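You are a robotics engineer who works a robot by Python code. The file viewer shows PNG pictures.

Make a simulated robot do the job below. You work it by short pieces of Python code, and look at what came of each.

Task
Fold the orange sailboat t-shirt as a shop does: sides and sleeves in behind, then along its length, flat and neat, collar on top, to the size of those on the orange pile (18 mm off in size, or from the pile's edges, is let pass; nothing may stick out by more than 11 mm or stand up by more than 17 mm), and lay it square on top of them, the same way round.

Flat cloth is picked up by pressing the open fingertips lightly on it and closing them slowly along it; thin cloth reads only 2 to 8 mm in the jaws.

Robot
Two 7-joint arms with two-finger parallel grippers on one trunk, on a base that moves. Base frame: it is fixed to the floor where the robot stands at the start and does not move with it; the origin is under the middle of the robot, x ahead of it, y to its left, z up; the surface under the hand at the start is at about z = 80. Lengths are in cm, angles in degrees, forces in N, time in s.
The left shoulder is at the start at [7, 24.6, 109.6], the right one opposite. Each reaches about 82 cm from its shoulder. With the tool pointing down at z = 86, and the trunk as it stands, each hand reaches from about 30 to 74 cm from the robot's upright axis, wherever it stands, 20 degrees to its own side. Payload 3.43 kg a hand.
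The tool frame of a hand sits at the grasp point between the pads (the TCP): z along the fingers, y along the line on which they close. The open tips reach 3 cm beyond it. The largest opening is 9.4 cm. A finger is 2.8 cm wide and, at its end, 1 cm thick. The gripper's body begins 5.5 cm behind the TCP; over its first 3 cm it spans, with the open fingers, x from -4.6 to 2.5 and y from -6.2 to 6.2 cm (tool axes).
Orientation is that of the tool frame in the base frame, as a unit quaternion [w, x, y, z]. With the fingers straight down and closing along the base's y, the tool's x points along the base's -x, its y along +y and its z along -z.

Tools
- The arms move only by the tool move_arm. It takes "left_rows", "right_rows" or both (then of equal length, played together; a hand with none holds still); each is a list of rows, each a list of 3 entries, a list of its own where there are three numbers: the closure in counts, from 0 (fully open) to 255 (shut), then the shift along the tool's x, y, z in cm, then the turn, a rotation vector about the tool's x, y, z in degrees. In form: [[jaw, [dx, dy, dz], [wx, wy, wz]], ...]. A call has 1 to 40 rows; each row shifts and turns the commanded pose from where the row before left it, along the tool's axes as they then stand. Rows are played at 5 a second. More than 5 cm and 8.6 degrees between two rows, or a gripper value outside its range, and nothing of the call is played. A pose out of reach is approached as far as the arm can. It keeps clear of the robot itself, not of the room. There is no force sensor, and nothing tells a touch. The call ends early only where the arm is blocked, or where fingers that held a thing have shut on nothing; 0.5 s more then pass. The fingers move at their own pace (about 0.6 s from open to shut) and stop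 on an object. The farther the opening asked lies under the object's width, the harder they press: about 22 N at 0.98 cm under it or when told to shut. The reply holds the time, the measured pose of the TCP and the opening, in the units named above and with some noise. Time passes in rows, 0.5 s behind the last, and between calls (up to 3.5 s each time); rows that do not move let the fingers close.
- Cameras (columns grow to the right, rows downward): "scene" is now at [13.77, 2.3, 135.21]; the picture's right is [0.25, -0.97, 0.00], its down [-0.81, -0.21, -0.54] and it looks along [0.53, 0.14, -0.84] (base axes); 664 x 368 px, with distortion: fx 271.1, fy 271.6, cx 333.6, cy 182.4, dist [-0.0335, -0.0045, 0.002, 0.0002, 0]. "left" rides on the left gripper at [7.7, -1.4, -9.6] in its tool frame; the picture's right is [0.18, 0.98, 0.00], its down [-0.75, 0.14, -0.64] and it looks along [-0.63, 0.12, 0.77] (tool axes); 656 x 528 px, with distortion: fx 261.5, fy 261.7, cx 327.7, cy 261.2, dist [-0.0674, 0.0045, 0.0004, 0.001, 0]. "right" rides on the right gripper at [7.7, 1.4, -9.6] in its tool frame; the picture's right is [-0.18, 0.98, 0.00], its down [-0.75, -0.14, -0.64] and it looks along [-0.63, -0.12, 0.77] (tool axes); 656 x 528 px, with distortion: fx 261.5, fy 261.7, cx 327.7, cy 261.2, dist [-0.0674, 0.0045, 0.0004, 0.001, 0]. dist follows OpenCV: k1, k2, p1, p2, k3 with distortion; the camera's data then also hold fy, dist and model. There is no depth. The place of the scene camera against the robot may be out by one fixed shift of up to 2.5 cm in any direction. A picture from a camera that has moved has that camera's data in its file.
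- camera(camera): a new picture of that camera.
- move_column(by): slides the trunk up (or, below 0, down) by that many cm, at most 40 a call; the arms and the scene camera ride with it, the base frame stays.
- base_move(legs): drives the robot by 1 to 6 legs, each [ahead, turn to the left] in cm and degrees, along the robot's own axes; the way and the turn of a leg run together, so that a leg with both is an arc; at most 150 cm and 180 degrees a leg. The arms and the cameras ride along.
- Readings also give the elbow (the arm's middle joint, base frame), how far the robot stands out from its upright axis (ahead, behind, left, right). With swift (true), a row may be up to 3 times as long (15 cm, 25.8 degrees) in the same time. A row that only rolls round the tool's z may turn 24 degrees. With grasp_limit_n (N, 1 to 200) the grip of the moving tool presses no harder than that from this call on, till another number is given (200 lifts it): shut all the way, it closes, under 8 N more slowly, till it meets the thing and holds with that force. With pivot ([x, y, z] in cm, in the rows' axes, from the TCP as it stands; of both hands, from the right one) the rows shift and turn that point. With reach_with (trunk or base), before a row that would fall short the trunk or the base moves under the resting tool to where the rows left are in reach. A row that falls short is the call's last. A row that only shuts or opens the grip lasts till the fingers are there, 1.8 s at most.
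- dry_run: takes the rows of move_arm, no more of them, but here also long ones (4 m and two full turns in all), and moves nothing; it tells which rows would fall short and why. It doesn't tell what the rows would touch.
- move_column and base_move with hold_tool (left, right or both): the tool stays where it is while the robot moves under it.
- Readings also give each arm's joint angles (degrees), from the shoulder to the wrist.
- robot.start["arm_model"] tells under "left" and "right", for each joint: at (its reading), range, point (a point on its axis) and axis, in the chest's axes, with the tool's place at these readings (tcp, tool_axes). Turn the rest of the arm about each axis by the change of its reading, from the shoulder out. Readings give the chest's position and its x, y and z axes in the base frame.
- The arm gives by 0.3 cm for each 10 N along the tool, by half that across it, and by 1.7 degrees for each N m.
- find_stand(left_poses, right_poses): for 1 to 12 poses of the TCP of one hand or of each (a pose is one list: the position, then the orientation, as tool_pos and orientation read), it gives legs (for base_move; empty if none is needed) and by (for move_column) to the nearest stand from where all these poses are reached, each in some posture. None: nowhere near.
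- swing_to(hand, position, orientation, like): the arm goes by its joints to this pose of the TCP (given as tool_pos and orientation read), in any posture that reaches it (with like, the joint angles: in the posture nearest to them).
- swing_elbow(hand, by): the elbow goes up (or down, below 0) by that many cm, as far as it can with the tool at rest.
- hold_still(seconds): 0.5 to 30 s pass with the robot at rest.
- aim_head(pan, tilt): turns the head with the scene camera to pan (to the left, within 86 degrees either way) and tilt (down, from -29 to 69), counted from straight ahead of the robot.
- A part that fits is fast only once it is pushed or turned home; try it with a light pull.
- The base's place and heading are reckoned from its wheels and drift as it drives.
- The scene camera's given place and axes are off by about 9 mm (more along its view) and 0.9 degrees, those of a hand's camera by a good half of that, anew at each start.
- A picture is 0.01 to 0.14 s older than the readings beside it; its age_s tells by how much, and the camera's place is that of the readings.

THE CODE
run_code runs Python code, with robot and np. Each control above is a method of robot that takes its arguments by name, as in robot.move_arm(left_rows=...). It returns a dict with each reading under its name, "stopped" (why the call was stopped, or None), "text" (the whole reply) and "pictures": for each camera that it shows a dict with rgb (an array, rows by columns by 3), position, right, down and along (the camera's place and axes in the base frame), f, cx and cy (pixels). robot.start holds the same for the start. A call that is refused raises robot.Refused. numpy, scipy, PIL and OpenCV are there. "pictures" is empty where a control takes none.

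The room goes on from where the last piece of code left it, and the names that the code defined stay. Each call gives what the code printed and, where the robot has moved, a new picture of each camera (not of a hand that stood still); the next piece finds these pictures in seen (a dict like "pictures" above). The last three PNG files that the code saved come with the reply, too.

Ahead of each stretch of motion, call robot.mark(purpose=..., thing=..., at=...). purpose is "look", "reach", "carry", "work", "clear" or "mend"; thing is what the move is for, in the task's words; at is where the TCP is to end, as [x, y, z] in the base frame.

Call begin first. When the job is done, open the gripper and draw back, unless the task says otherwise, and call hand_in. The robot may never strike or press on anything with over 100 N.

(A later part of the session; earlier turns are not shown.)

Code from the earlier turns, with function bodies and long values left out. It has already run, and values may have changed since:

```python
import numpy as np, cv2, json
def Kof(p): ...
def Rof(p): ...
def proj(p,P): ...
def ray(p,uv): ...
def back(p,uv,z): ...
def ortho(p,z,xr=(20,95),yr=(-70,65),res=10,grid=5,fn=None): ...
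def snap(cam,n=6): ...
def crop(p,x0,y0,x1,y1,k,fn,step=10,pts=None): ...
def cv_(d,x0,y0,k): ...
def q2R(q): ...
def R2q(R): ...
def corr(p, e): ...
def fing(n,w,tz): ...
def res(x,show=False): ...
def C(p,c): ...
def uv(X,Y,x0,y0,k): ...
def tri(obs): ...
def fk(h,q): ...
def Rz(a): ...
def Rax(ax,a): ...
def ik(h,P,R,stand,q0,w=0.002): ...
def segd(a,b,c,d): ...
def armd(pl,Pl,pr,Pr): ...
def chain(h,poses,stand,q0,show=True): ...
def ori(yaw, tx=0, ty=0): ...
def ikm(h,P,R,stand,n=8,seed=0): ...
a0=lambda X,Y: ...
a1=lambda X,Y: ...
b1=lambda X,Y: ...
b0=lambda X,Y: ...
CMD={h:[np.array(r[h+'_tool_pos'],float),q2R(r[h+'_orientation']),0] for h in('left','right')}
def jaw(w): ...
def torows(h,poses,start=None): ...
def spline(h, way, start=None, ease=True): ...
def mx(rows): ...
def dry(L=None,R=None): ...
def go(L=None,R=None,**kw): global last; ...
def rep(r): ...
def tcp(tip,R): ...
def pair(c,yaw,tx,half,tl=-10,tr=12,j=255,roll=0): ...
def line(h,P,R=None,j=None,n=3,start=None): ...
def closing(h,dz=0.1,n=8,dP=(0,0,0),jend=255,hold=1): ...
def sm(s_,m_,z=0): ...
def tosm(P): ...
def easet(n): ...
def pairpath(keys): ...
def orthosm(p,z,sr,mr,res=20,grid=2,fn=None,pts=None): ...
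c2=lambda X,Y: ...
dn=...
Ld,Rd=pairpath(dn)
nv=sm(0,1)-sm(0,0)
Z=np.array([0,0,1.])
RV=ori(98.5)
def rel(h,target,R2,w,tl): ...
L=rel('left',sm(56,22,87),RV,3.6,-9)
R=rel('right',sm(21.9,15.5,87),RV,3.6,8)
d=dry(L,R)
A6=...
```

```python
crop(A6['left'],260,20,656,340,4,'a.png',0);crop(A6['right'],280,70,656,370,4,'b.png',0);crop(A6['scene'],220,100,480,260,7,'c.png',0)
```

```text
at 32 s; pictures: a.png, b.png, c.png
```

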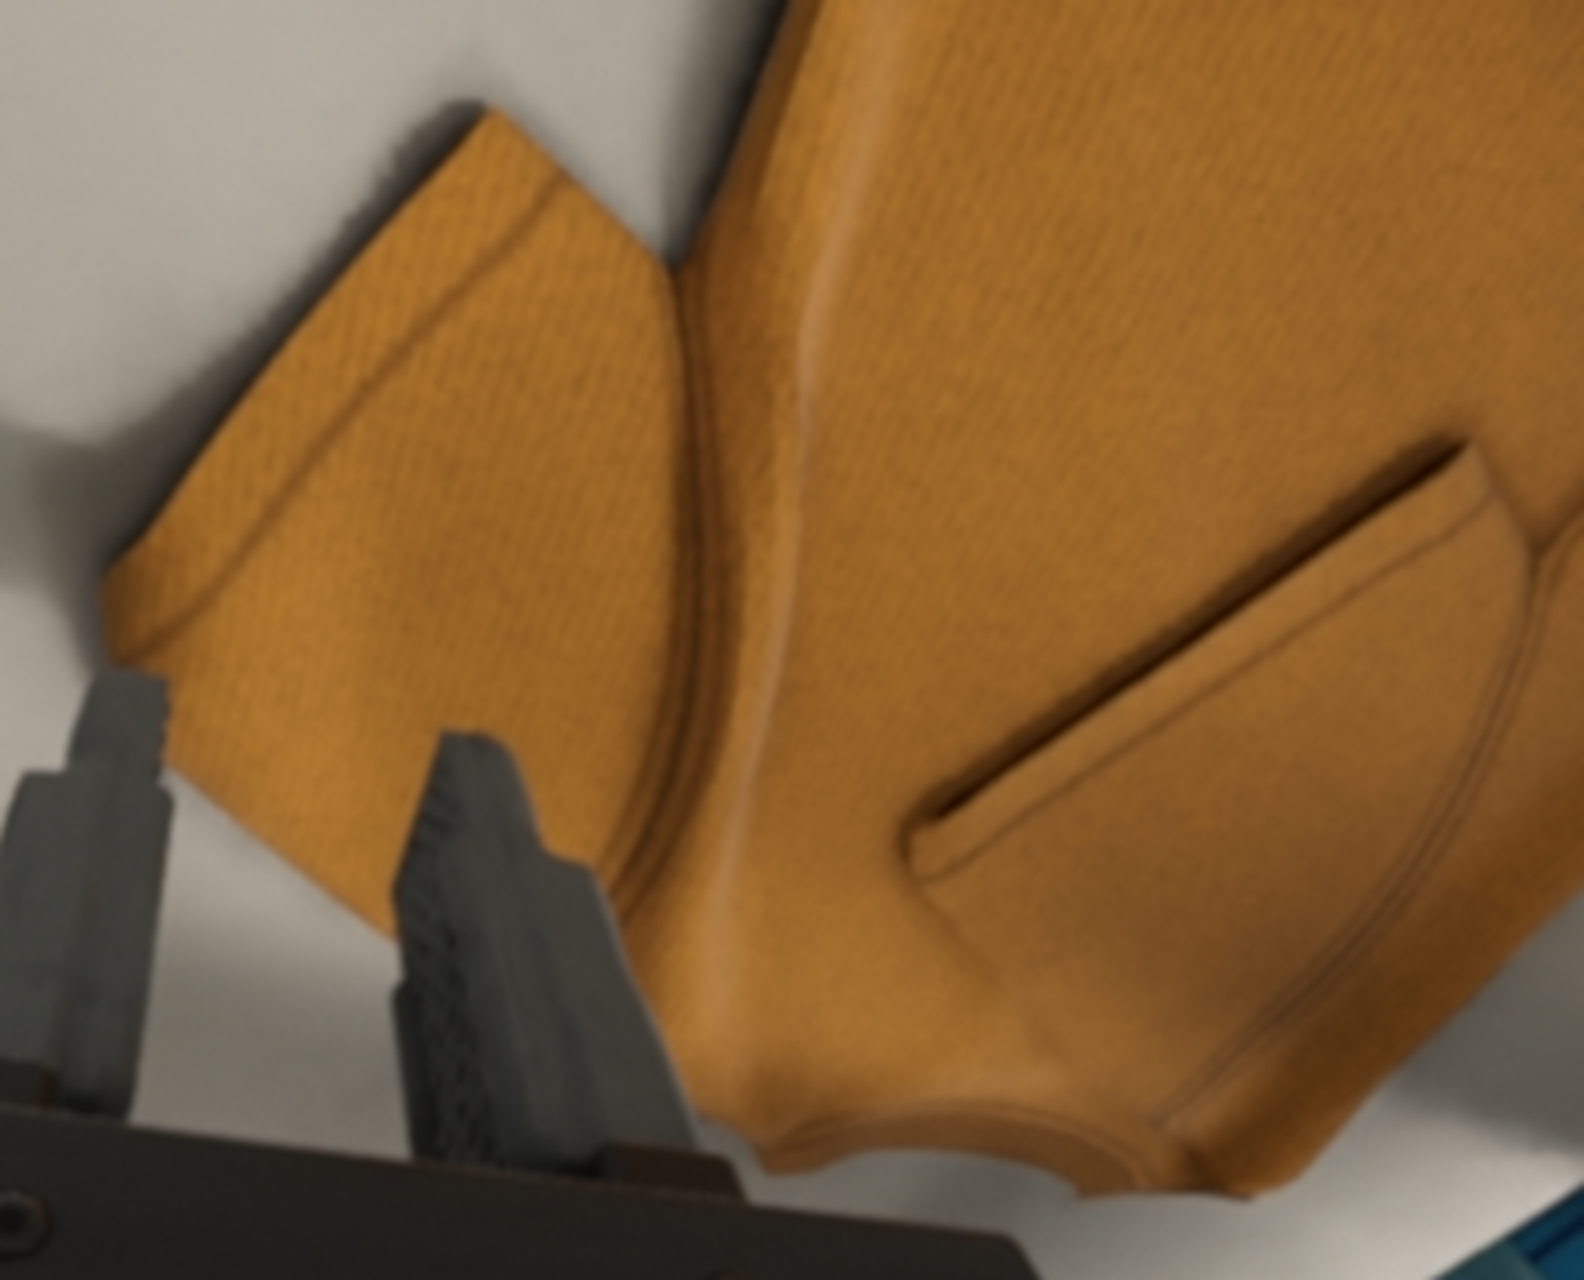

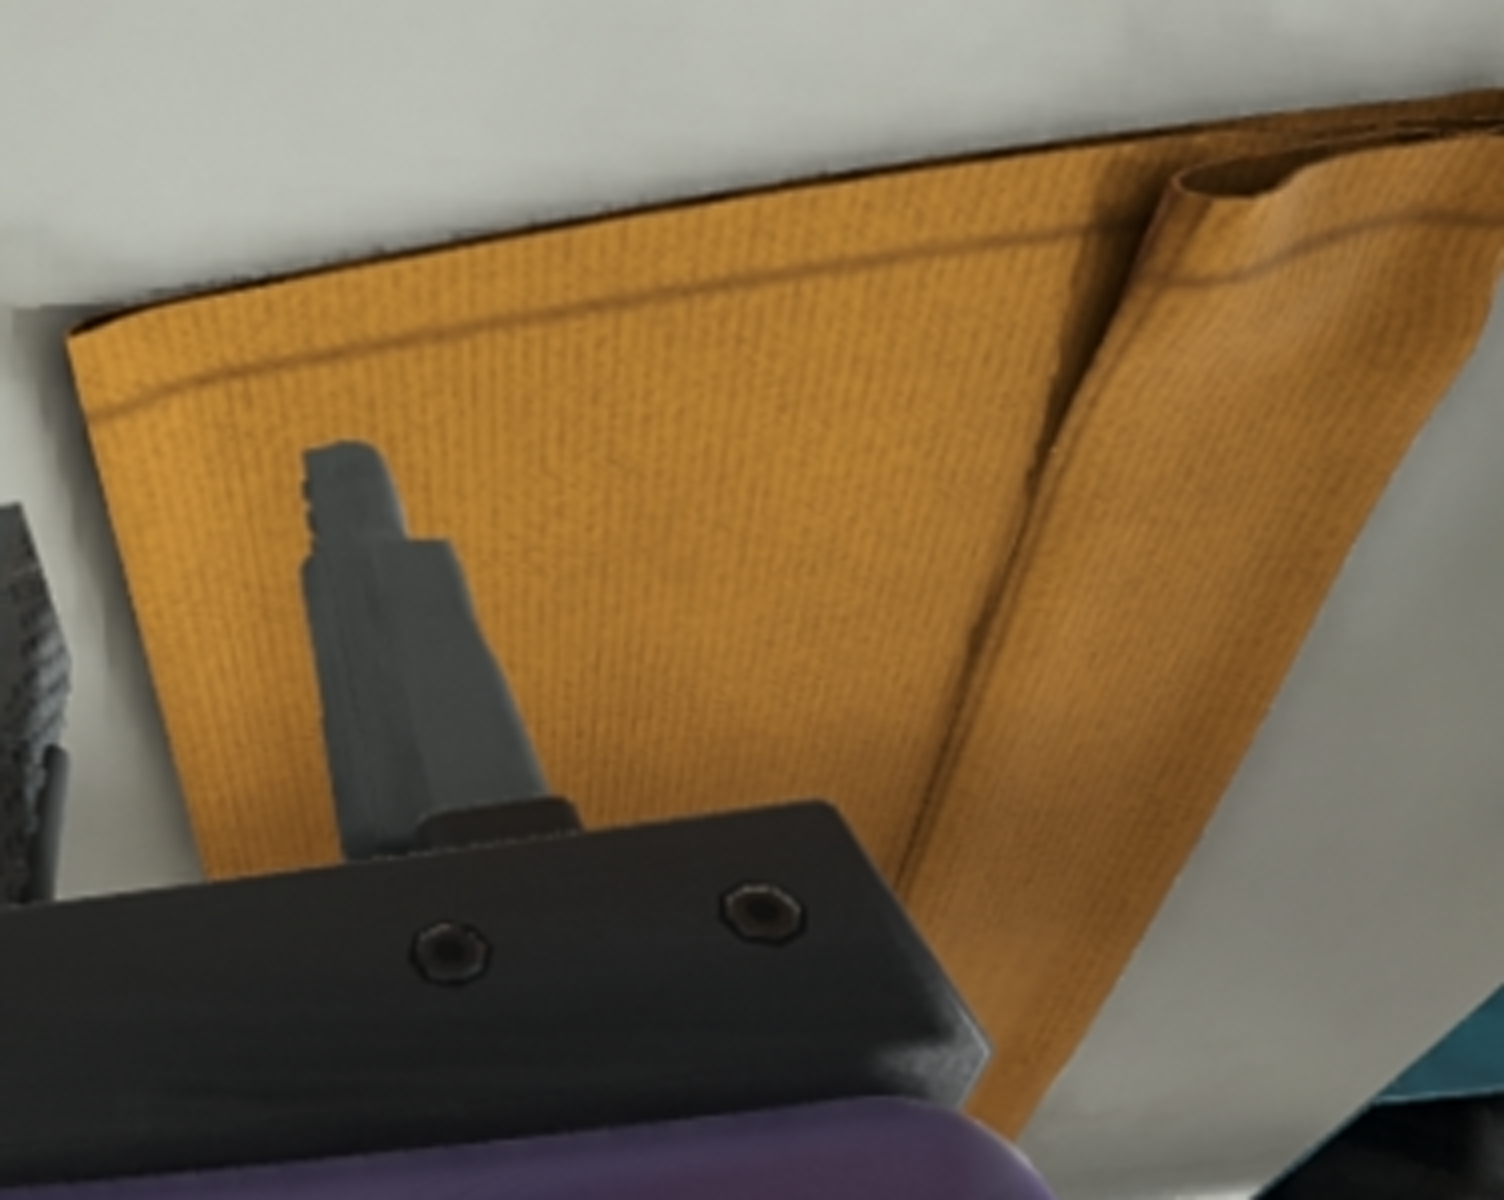

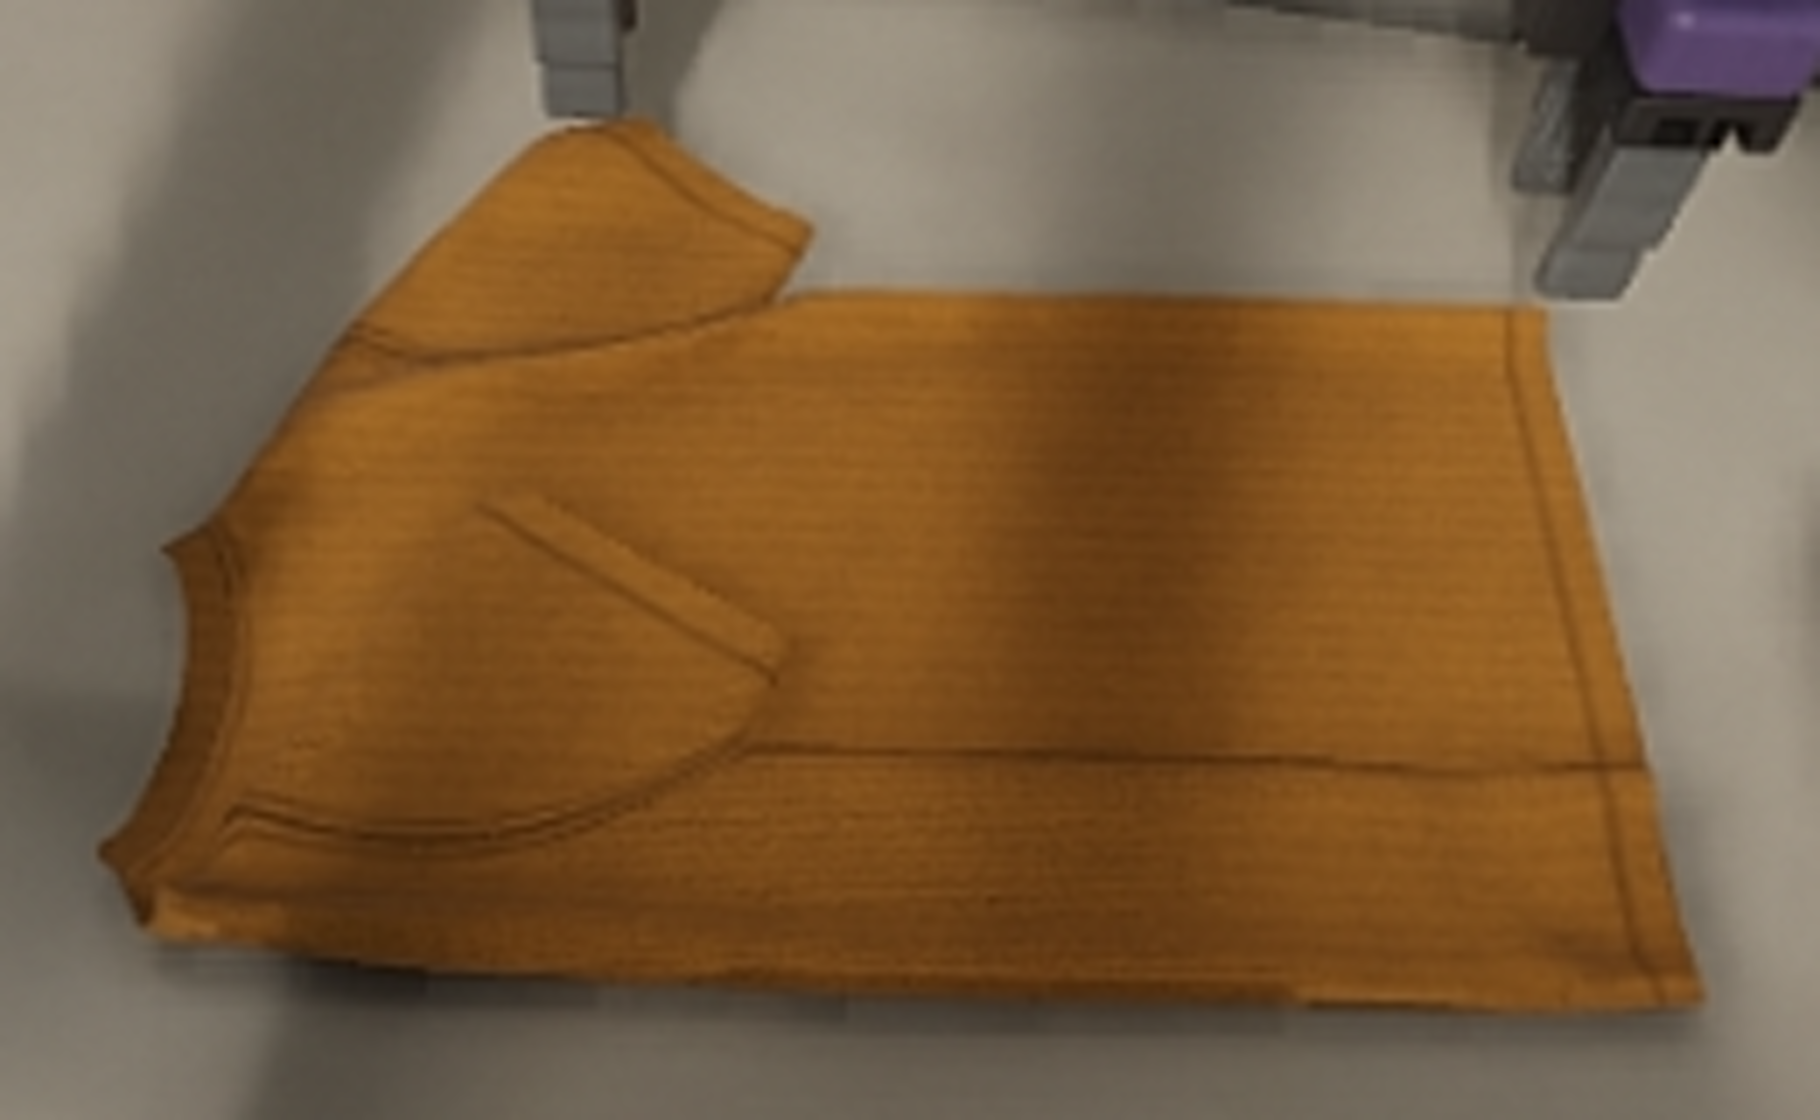

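```python
SL,SR=57.2,21.9
Lg=spline('left',[(4,tcp(sm(SL,24.1,83),RV),RV,jaw(3.9)),(7,tcp(sm(SL,24.1,79.97),RV),RV,jaw(3.9))])
Rg=spline('right',[(4,tcp(sm(SR,15.2,83),RV),RV,jaw(3.3)),(7,tcp(sm(SR,15.2,79.97),RV),RV,jaw(3.3))])
def arc(s_,m0,m1,z1,t1,n=16,hk=1.0,yaw=98.5,z0=80.2,s1=None):
    o=[]; c=(m0+m1)/2; r_=(m0-m1)/2
    for f in easet(n)/n:
        th=np.pi*f; Ri=ori(yaw,t1*f**1.2)
        o.append((tcp(sm(s_+((s1-s_)*f if s1 else 0),c+r_*np.cos(th),z0+(z1-z0)*f+hk*r_*np.sin(th)),Ri),Ri,255))
    return o
for tl in(30,22,15):
    La=arc(SL,22.6,-2.4,82.3,tl,hk=0.95);Ra=arc(SR,13.9,6.3,82.0,42,hk=1.05)
    d=dry(Lg+La,Rg+Ra)
```

```text
{'left_rows': (np.float64(3.12), np.float64(2.65)), 'right_rows': (np.float64(1.41), np.float64(3.71))}
left hand would fall short: row 20, 21, 22, 23 (row 20: joint 1, 7 at its end (1 is at the shoulder); short by 0.9 cm and 1.0 degrees; another posture of the arm reaches the last pose; with reach_with the robot looks for a place from which the rows are in reach)
{'left_rows': (np.float64(3.09), np.float64(1.94)), 'right_rows': (np.float64(1.41), np.float64(3.71))}
left hand would fall short: row 22, 23 (row 22: the arm would meet the robot's body; short by 1.3 cm and 1.0 degrees; another posture of the arm reaches the last pose; with reach_with the robot looks for a place from which the rows are in reach)
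{'left_rows': (np.float64(3.07), np.float64(1.32)), 'right_rows': (np.float64(1.41), np.float64(3.71))}
every row is in reach
at 32 s; pictures: scene
```

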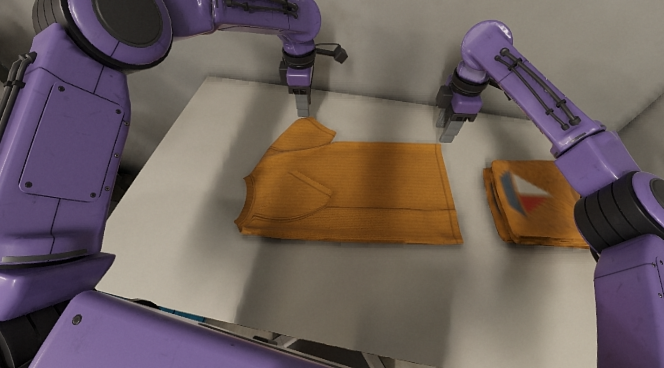

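```python
robot.mark(purpose="reach",thing="far side and sleeve of the t-shirt",at=Lg[-1][0].tolist())
go(Lg,Rg)
A7={c:snap(c,3) for c in('left','right')}
crop(A7['left'],200,60,500,300,4,'a.png',0);crop(A7['right'],200,60,500,300,4,'b.png',0)
```

```text
t 34.2 stopped None chest [12.89, -0.38, 109.68]
left [79.27 16.65 83.23] off [-0.01  0.02  0.26] [-0.1  0.1 -0.1] w 3.81 q [109.1, 6.6, 19.1, 52.4, -3.8, -70.7, 134.3] elbow [50.0, 24.1, 116.5]
right [ 75.72 -19.62  83.3 ] off [ 0.02 -0.03  0.33] [-0.2 -0.   0.1] w 3.14 q [77.7, 19.0, 99.8, 54.2, -69.0, -106.6, -34.2] elbow [45.6, -34.0, 104.2]
at 34 s; pictures: scene, right, left, a.png, b.png
```

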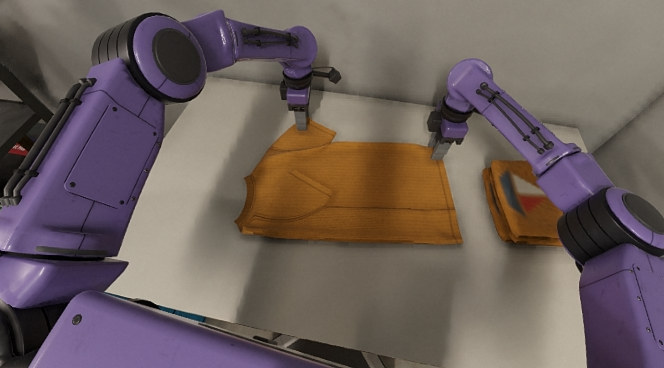

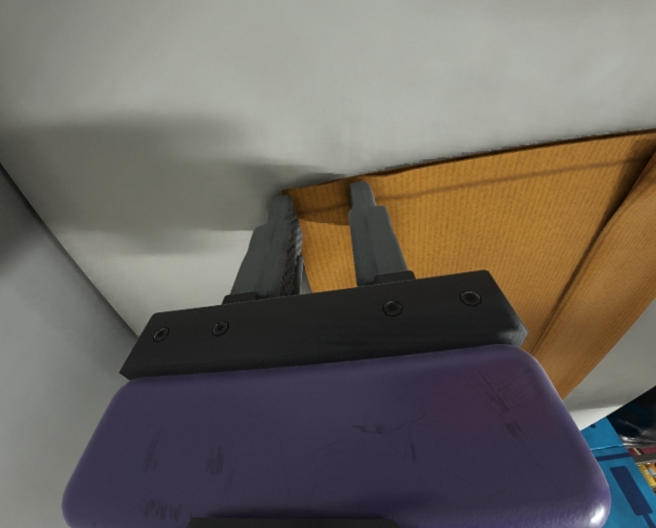

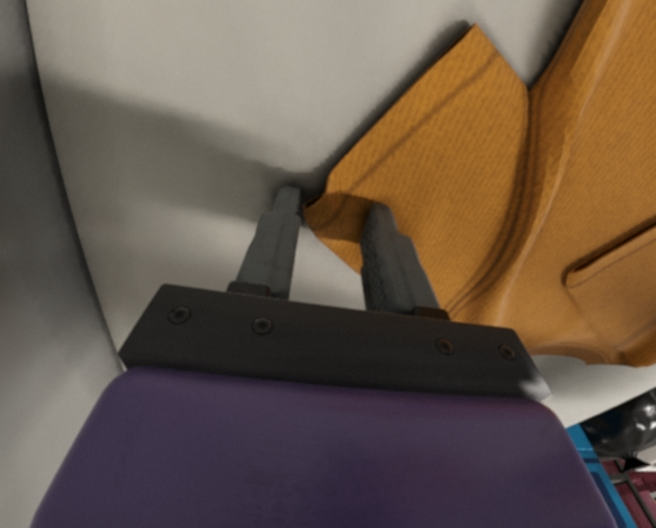

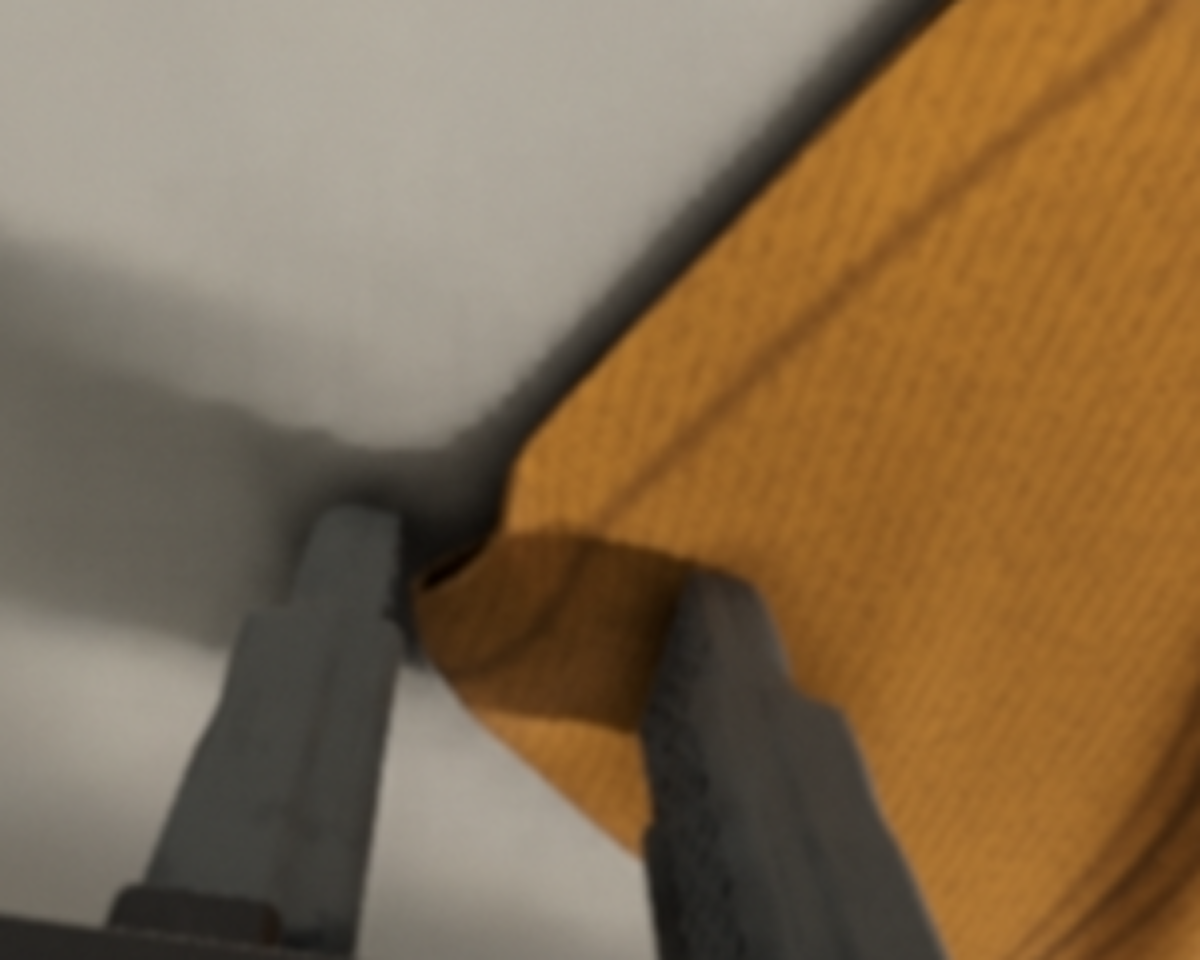

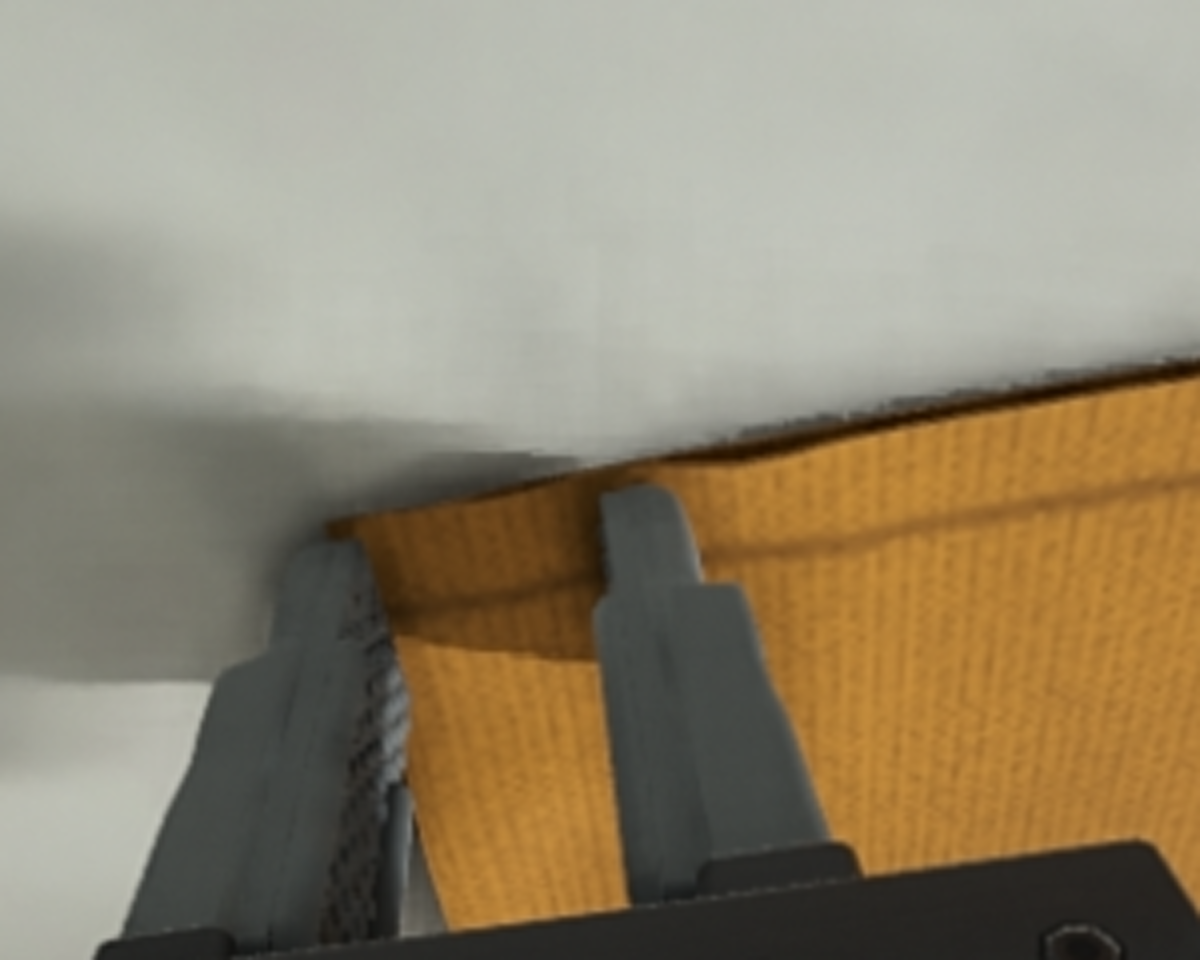

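```python
robot.mark(purpose="work",thing="far side and sleeve of the t-shirt",at=tcp(sm(SL,-2.4,82.3),RV).tolist())
def closing2(h,dirn,w0,wend=0.7,n=5,dz=0.0):
    P,R,j=CMD[h]; o=[]
    for i in range(1,n+1):
        w=w0+(wend+.2-w0)*i/n; o.append((P+dirn*(w0-w)/2+Z*dz*i/n,R,jaw(w)))
    return o+[(o[-1][0]+dirn*.1,R,255)]
go(closing2('left',-nv,3.85),closing2('right',-nv,3.2,n=5,dz=.05))
A8={c:snap(c,3) for c in('left','right')}
crop(A8['left'],200,60,500,300,4,'a.png',0);crop(A8['right'],200,60,500,300,4,'b.png',0)
```

```text
t 36.0 stopped None chest [12.93, -0.38, 109.65]
left [77.77 16.46 83.23] off [0.05 0.06 0.26] [-0.2 -0.3 -0.2] w 0.28 q [113.0, 7.2, 18.1, 60.0, -5.3, -66.1, 134.4] elbow [49.5, 24.49, 118.3]
right [ 74.51 -19.74  83.34] off [0.05 0.04 0.32] [-0.2 -0.   0.3] w 0.36 q [77.7, 22.3, 98.9, 60.1, -68.2, -106.7, -31.5] elbow [45.0, -35.5, 104.1]
at 36 s; pictures: scene, right, left, a.png, b.png
```

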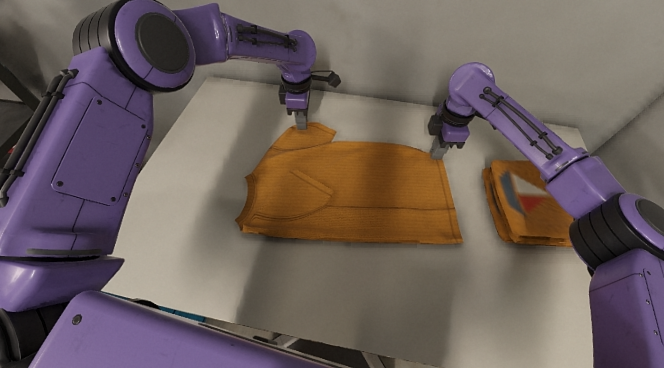

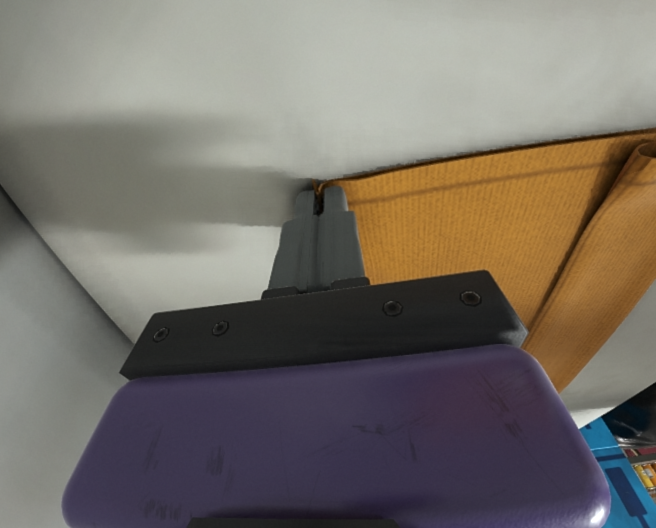

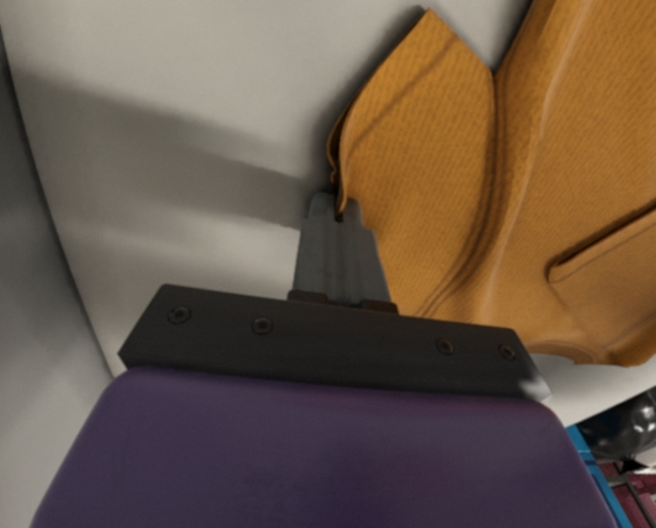

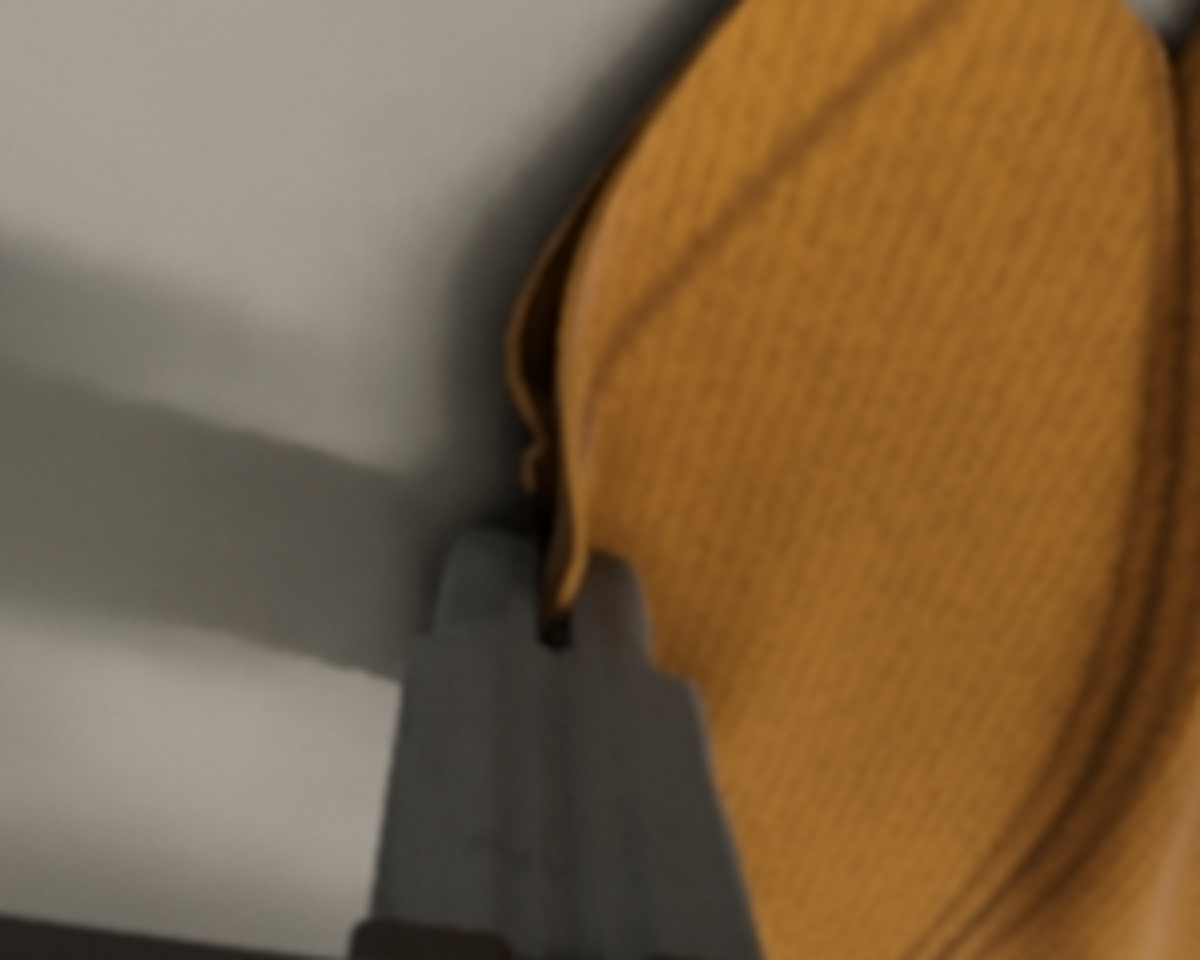

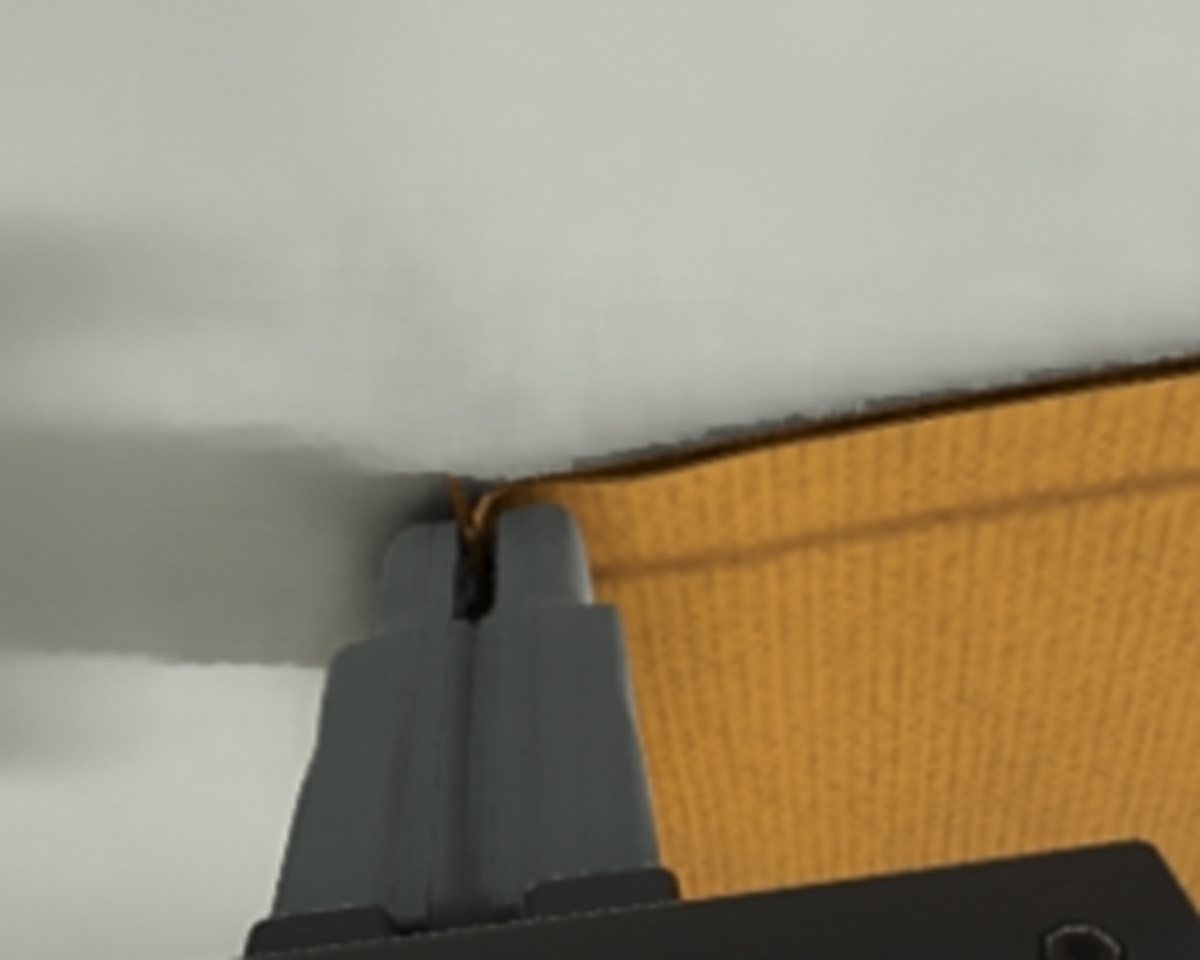

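```python
La=arc(SL,22.5,-2.3,82.4,12,n=17,hk=0.97);Ra=arc(SR,13.95,6.4,82.0,42,n=17,hk=1.1)
d=dry(La,Ra)
def views(A,z=80.6,sr=(10,76),mr=(-18,24)):
    orthosm(C(A['scene'],'scene'),z,sr,mr,22,2,'a.png')
if 'every row' in d['text']:
    go(La,Ra)
    A9={c:snap(c,3) for c in('scene','left','right')}; views(A9)
```

```text
{'left_rows': (np.float64(2.84), np.float64(0.99)), 'right_rows': (np.float64(1.06), np.float64(3.46))}
every row is in reach
t 39.9 stopped None chest [13.01, -0.4, 109.54]
left [52.57 12.67 85.38] off [0.02 0.03 0.05] [-0.3  0.3  0. ] w 0.28 q [155.9, -8.9, 17.2, 134.4, -24.1, -13.0, 151.5] elbow [35.5, 17.4, 134.4]
right [ 65.03 -21.28  84.22] off [ 0.02 -0.09 -0.01] [ 0.3  0.2 -0. ] w 0.34 q [62.5, 59.1, 100.1, 121.1, -124.7, -71.0, -10.1] elbow [32.3, -49.8, 102.0]
at 41 s; pictures: scene, right, left, a.png
```

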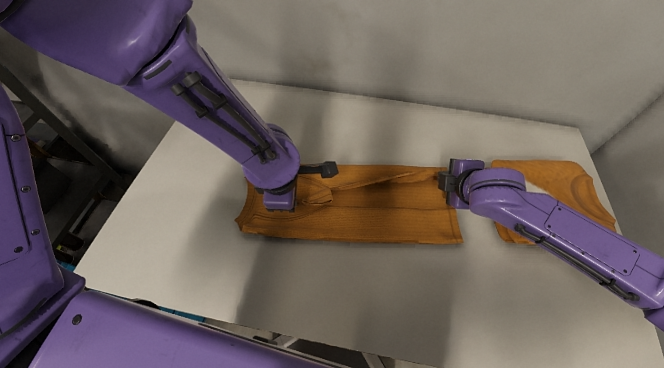

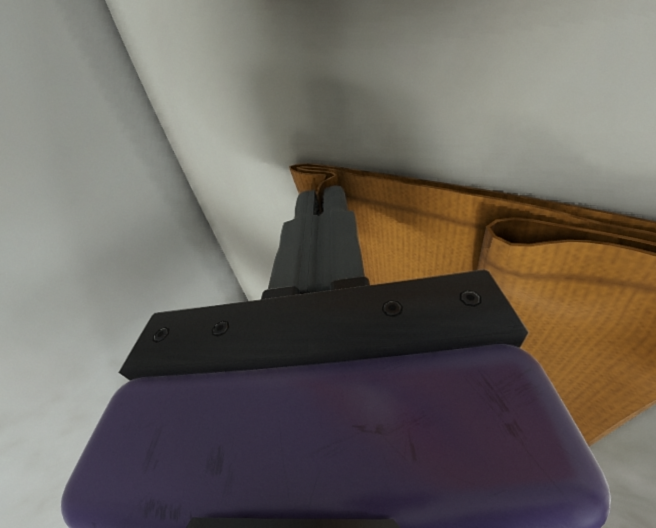

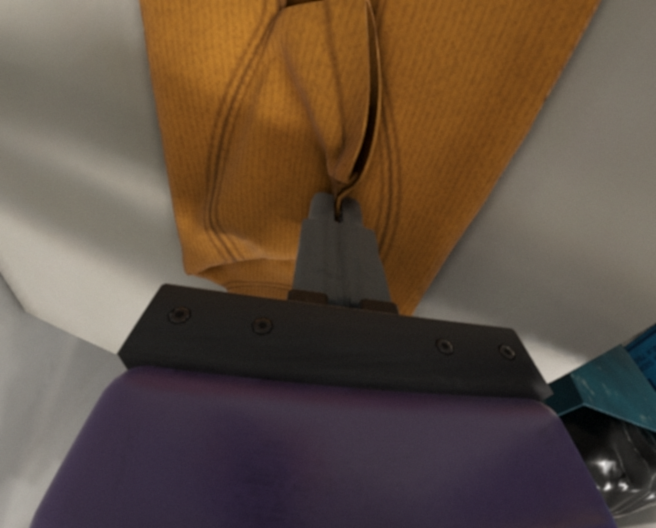

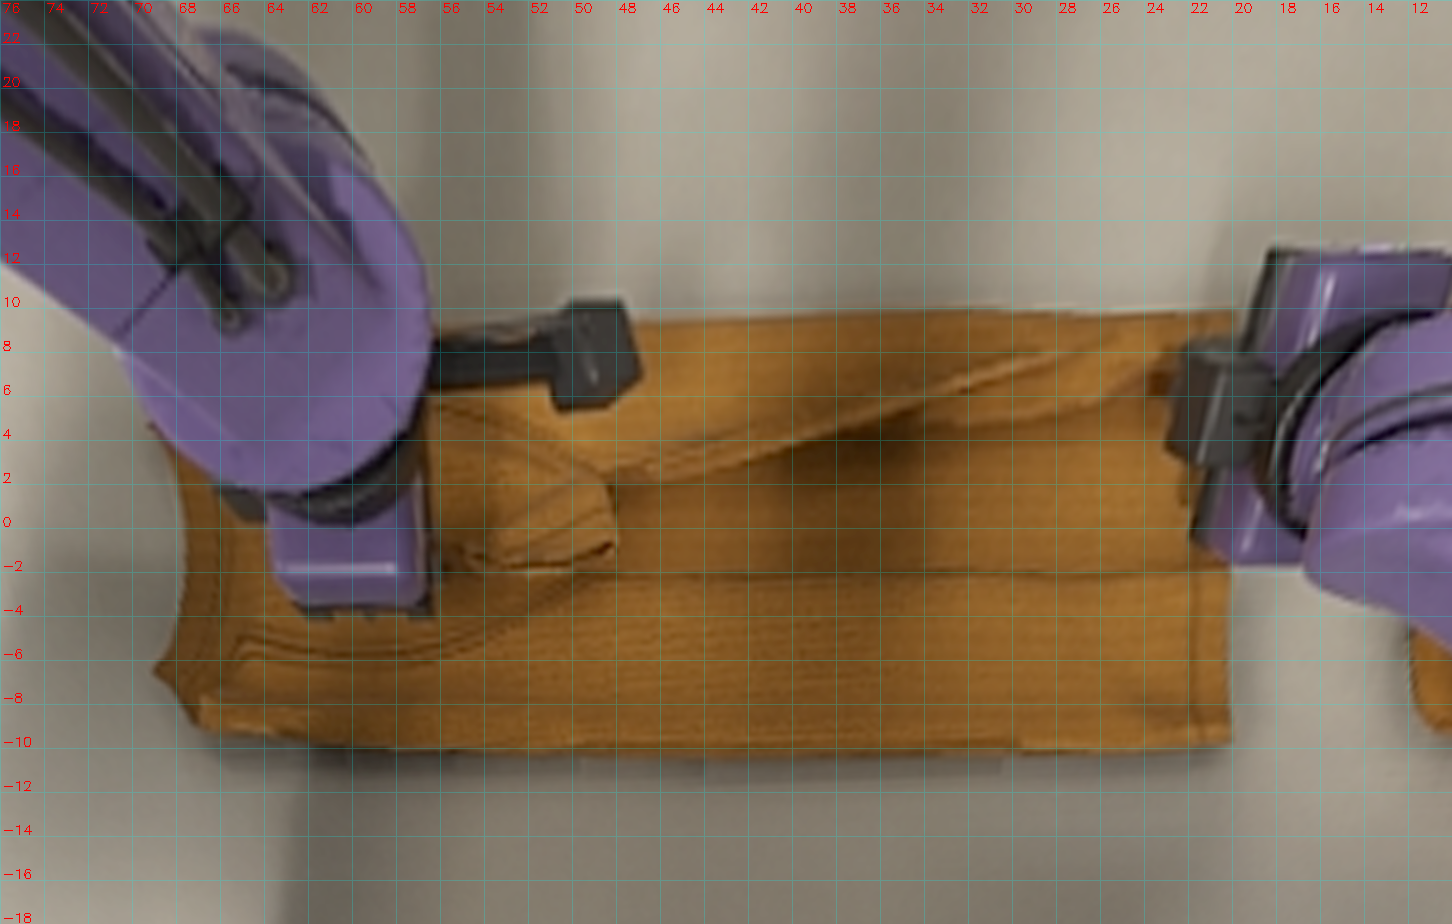

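```python
orthosm(C(A9['left'],'left'),81.0,(46,74),(-14,14),36,2,'a.png');orthosm(C(A9['right'],'right'),80.6,(14,36),(-14,14),36,2,'b.png');crop(A9['left'],130,0,460,330,4,'c.png',0)
```

```text
at 41 s; pictures: a.png, b.png, c.png
```

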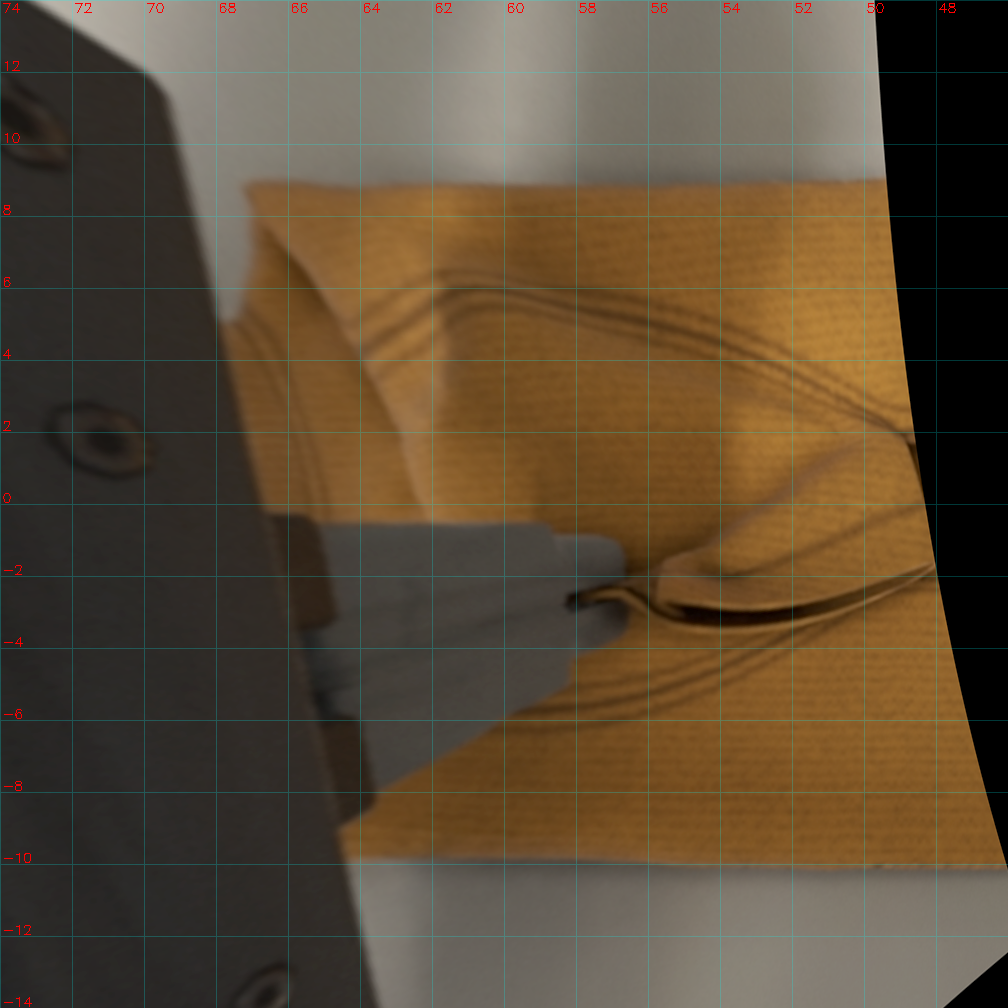

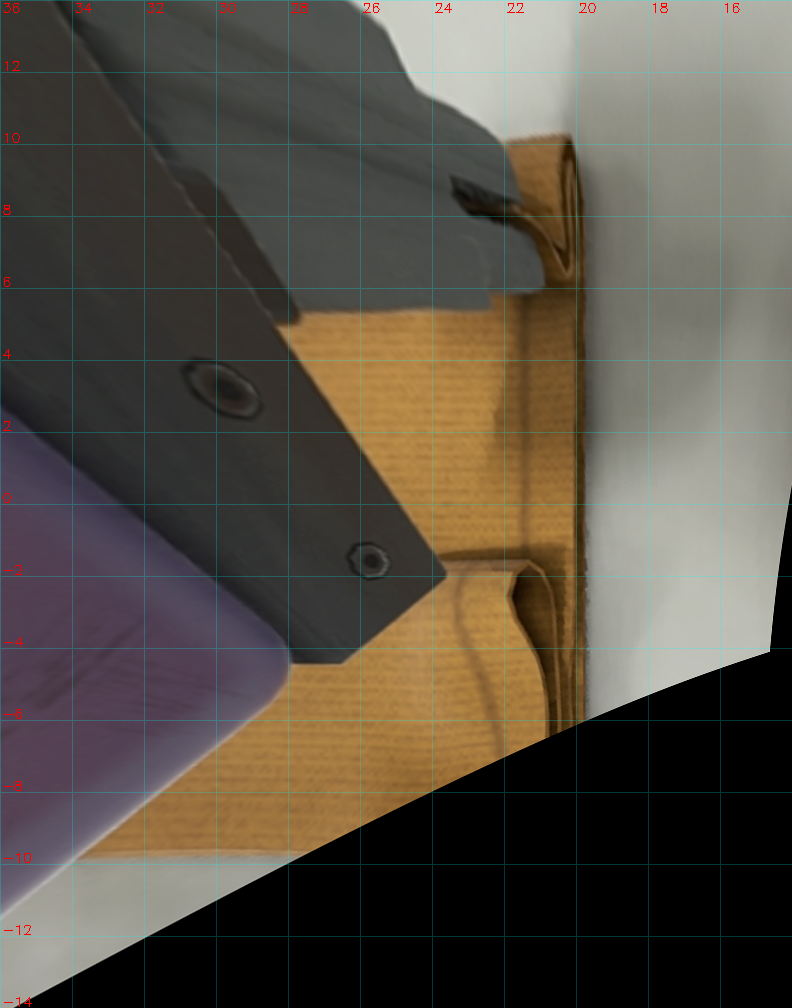

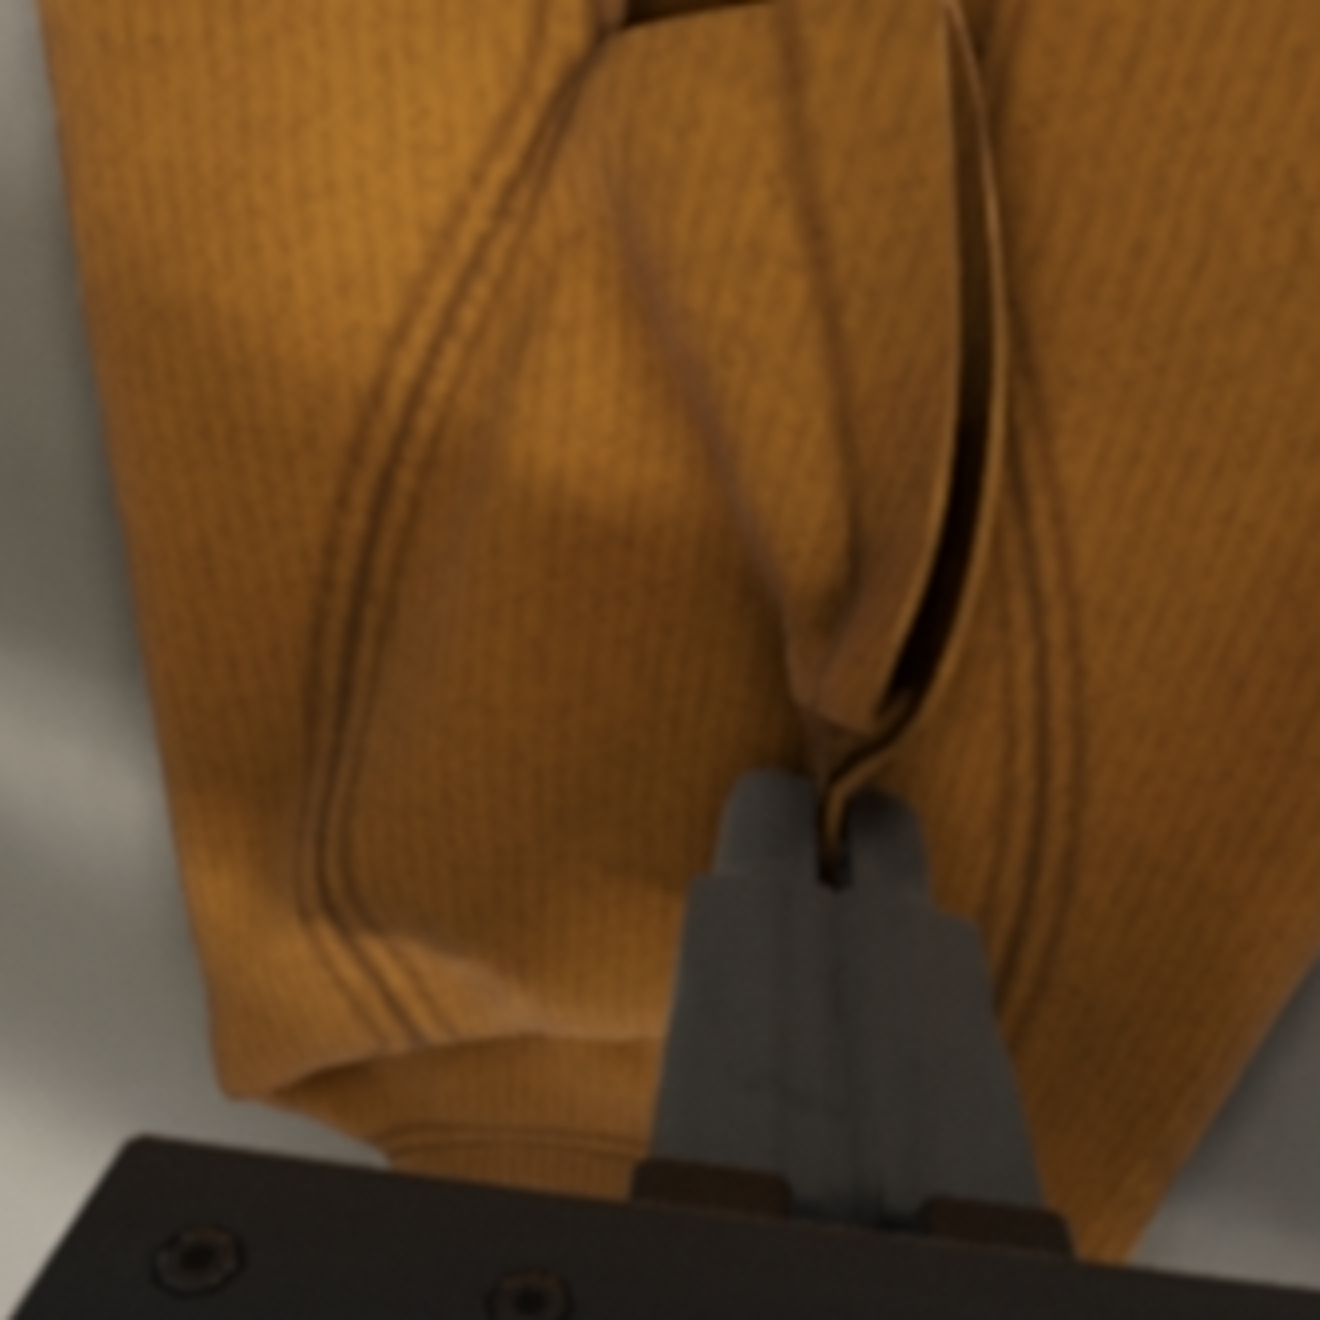

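```python
def tipof(h): return CMD[h][0]+3*CMD[h][1][:,2]
T=tipof('right'); Rr=CMD['right'][1]; ya=Rr[:,1]
R=[]
for w,dm,dz,t in[(1.8,0,0,42),(3.2,-.2,0,42),(3.6,-1.2,.1,42),(3.6,-2.8,.3,41),(3.6,-4.4,.9,39),(3.6,-5.6,2.4,35),(3.8,-6.2,4.5,29),(4,-6.4,6.8,22),(4,-6.4,8.6,15),(4,-6.4,9.6,9),(4,-6.4,10,5)]:
    Ri=ori(98.5,t); R.append((tcp(T-ya*(min(w,3.6)-.4)/2+dm*nv+dz*Z,Ri),Ri,jaw(w)))
T=tipof('left'); L=[]
for w,dm,dz,t in[(1.8,-.3,0,11),(3.2,-.8,.1,9.5),(4,-1.6,.2,7),(4,-2.7,.4,4),(4,-3.8,1.0,1),(4,-4.6,2.4,-2),(4,-4.8,4.5,-4),(4,-4.2,6.8,-4),(4,-3,8.6,-3),(4,-2,9.6,-2),(4,-1.6,10,-1)]:
    Ri=ori(98.5,t); L.append((tcp(T+dm*nv+dz*Z,Ri),Ri,jaw(w)))
d=dry(L,R)
if 'every row' in d['text']:
    robot.mark(purpose="clear",thing="orange sailboat t-shirt",at=L[-1][0].tolist())
    go(L,R)
    A10={c:snap(c,3) for c in('scene','left','right')}; views(A10)
```

```text
{'left_rows': (np.float64(2.38), np.float64(3.0)), 'right_rows': (np.float64(2.46), np.float64(7.0))}
every row is in reach
t 43.4 stopped None chest [13.03, -0.4, 109.6]
left [51.69 12.51 95.46] off [0.05 0.01 0.06] [-0.   0.1 -0.1] w 3.98 q [165.0, 12.8, 22.0, 128.5, -9.7, -52.8, 152.5] elbow [32.1, 28.3, 136.4]
right [ 61.67 -21.78  96.03] off [ 0.09 -0.08 -0.03] [0.2 0.2 0. ] w 4.03 q [88.9, 49.2, 99.9, 106.5, -52.0, -117.3, -6.0] elbow [38.0, -46.8, 109.7]
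at 43 s; pictures: scene, right, left, a.png
```

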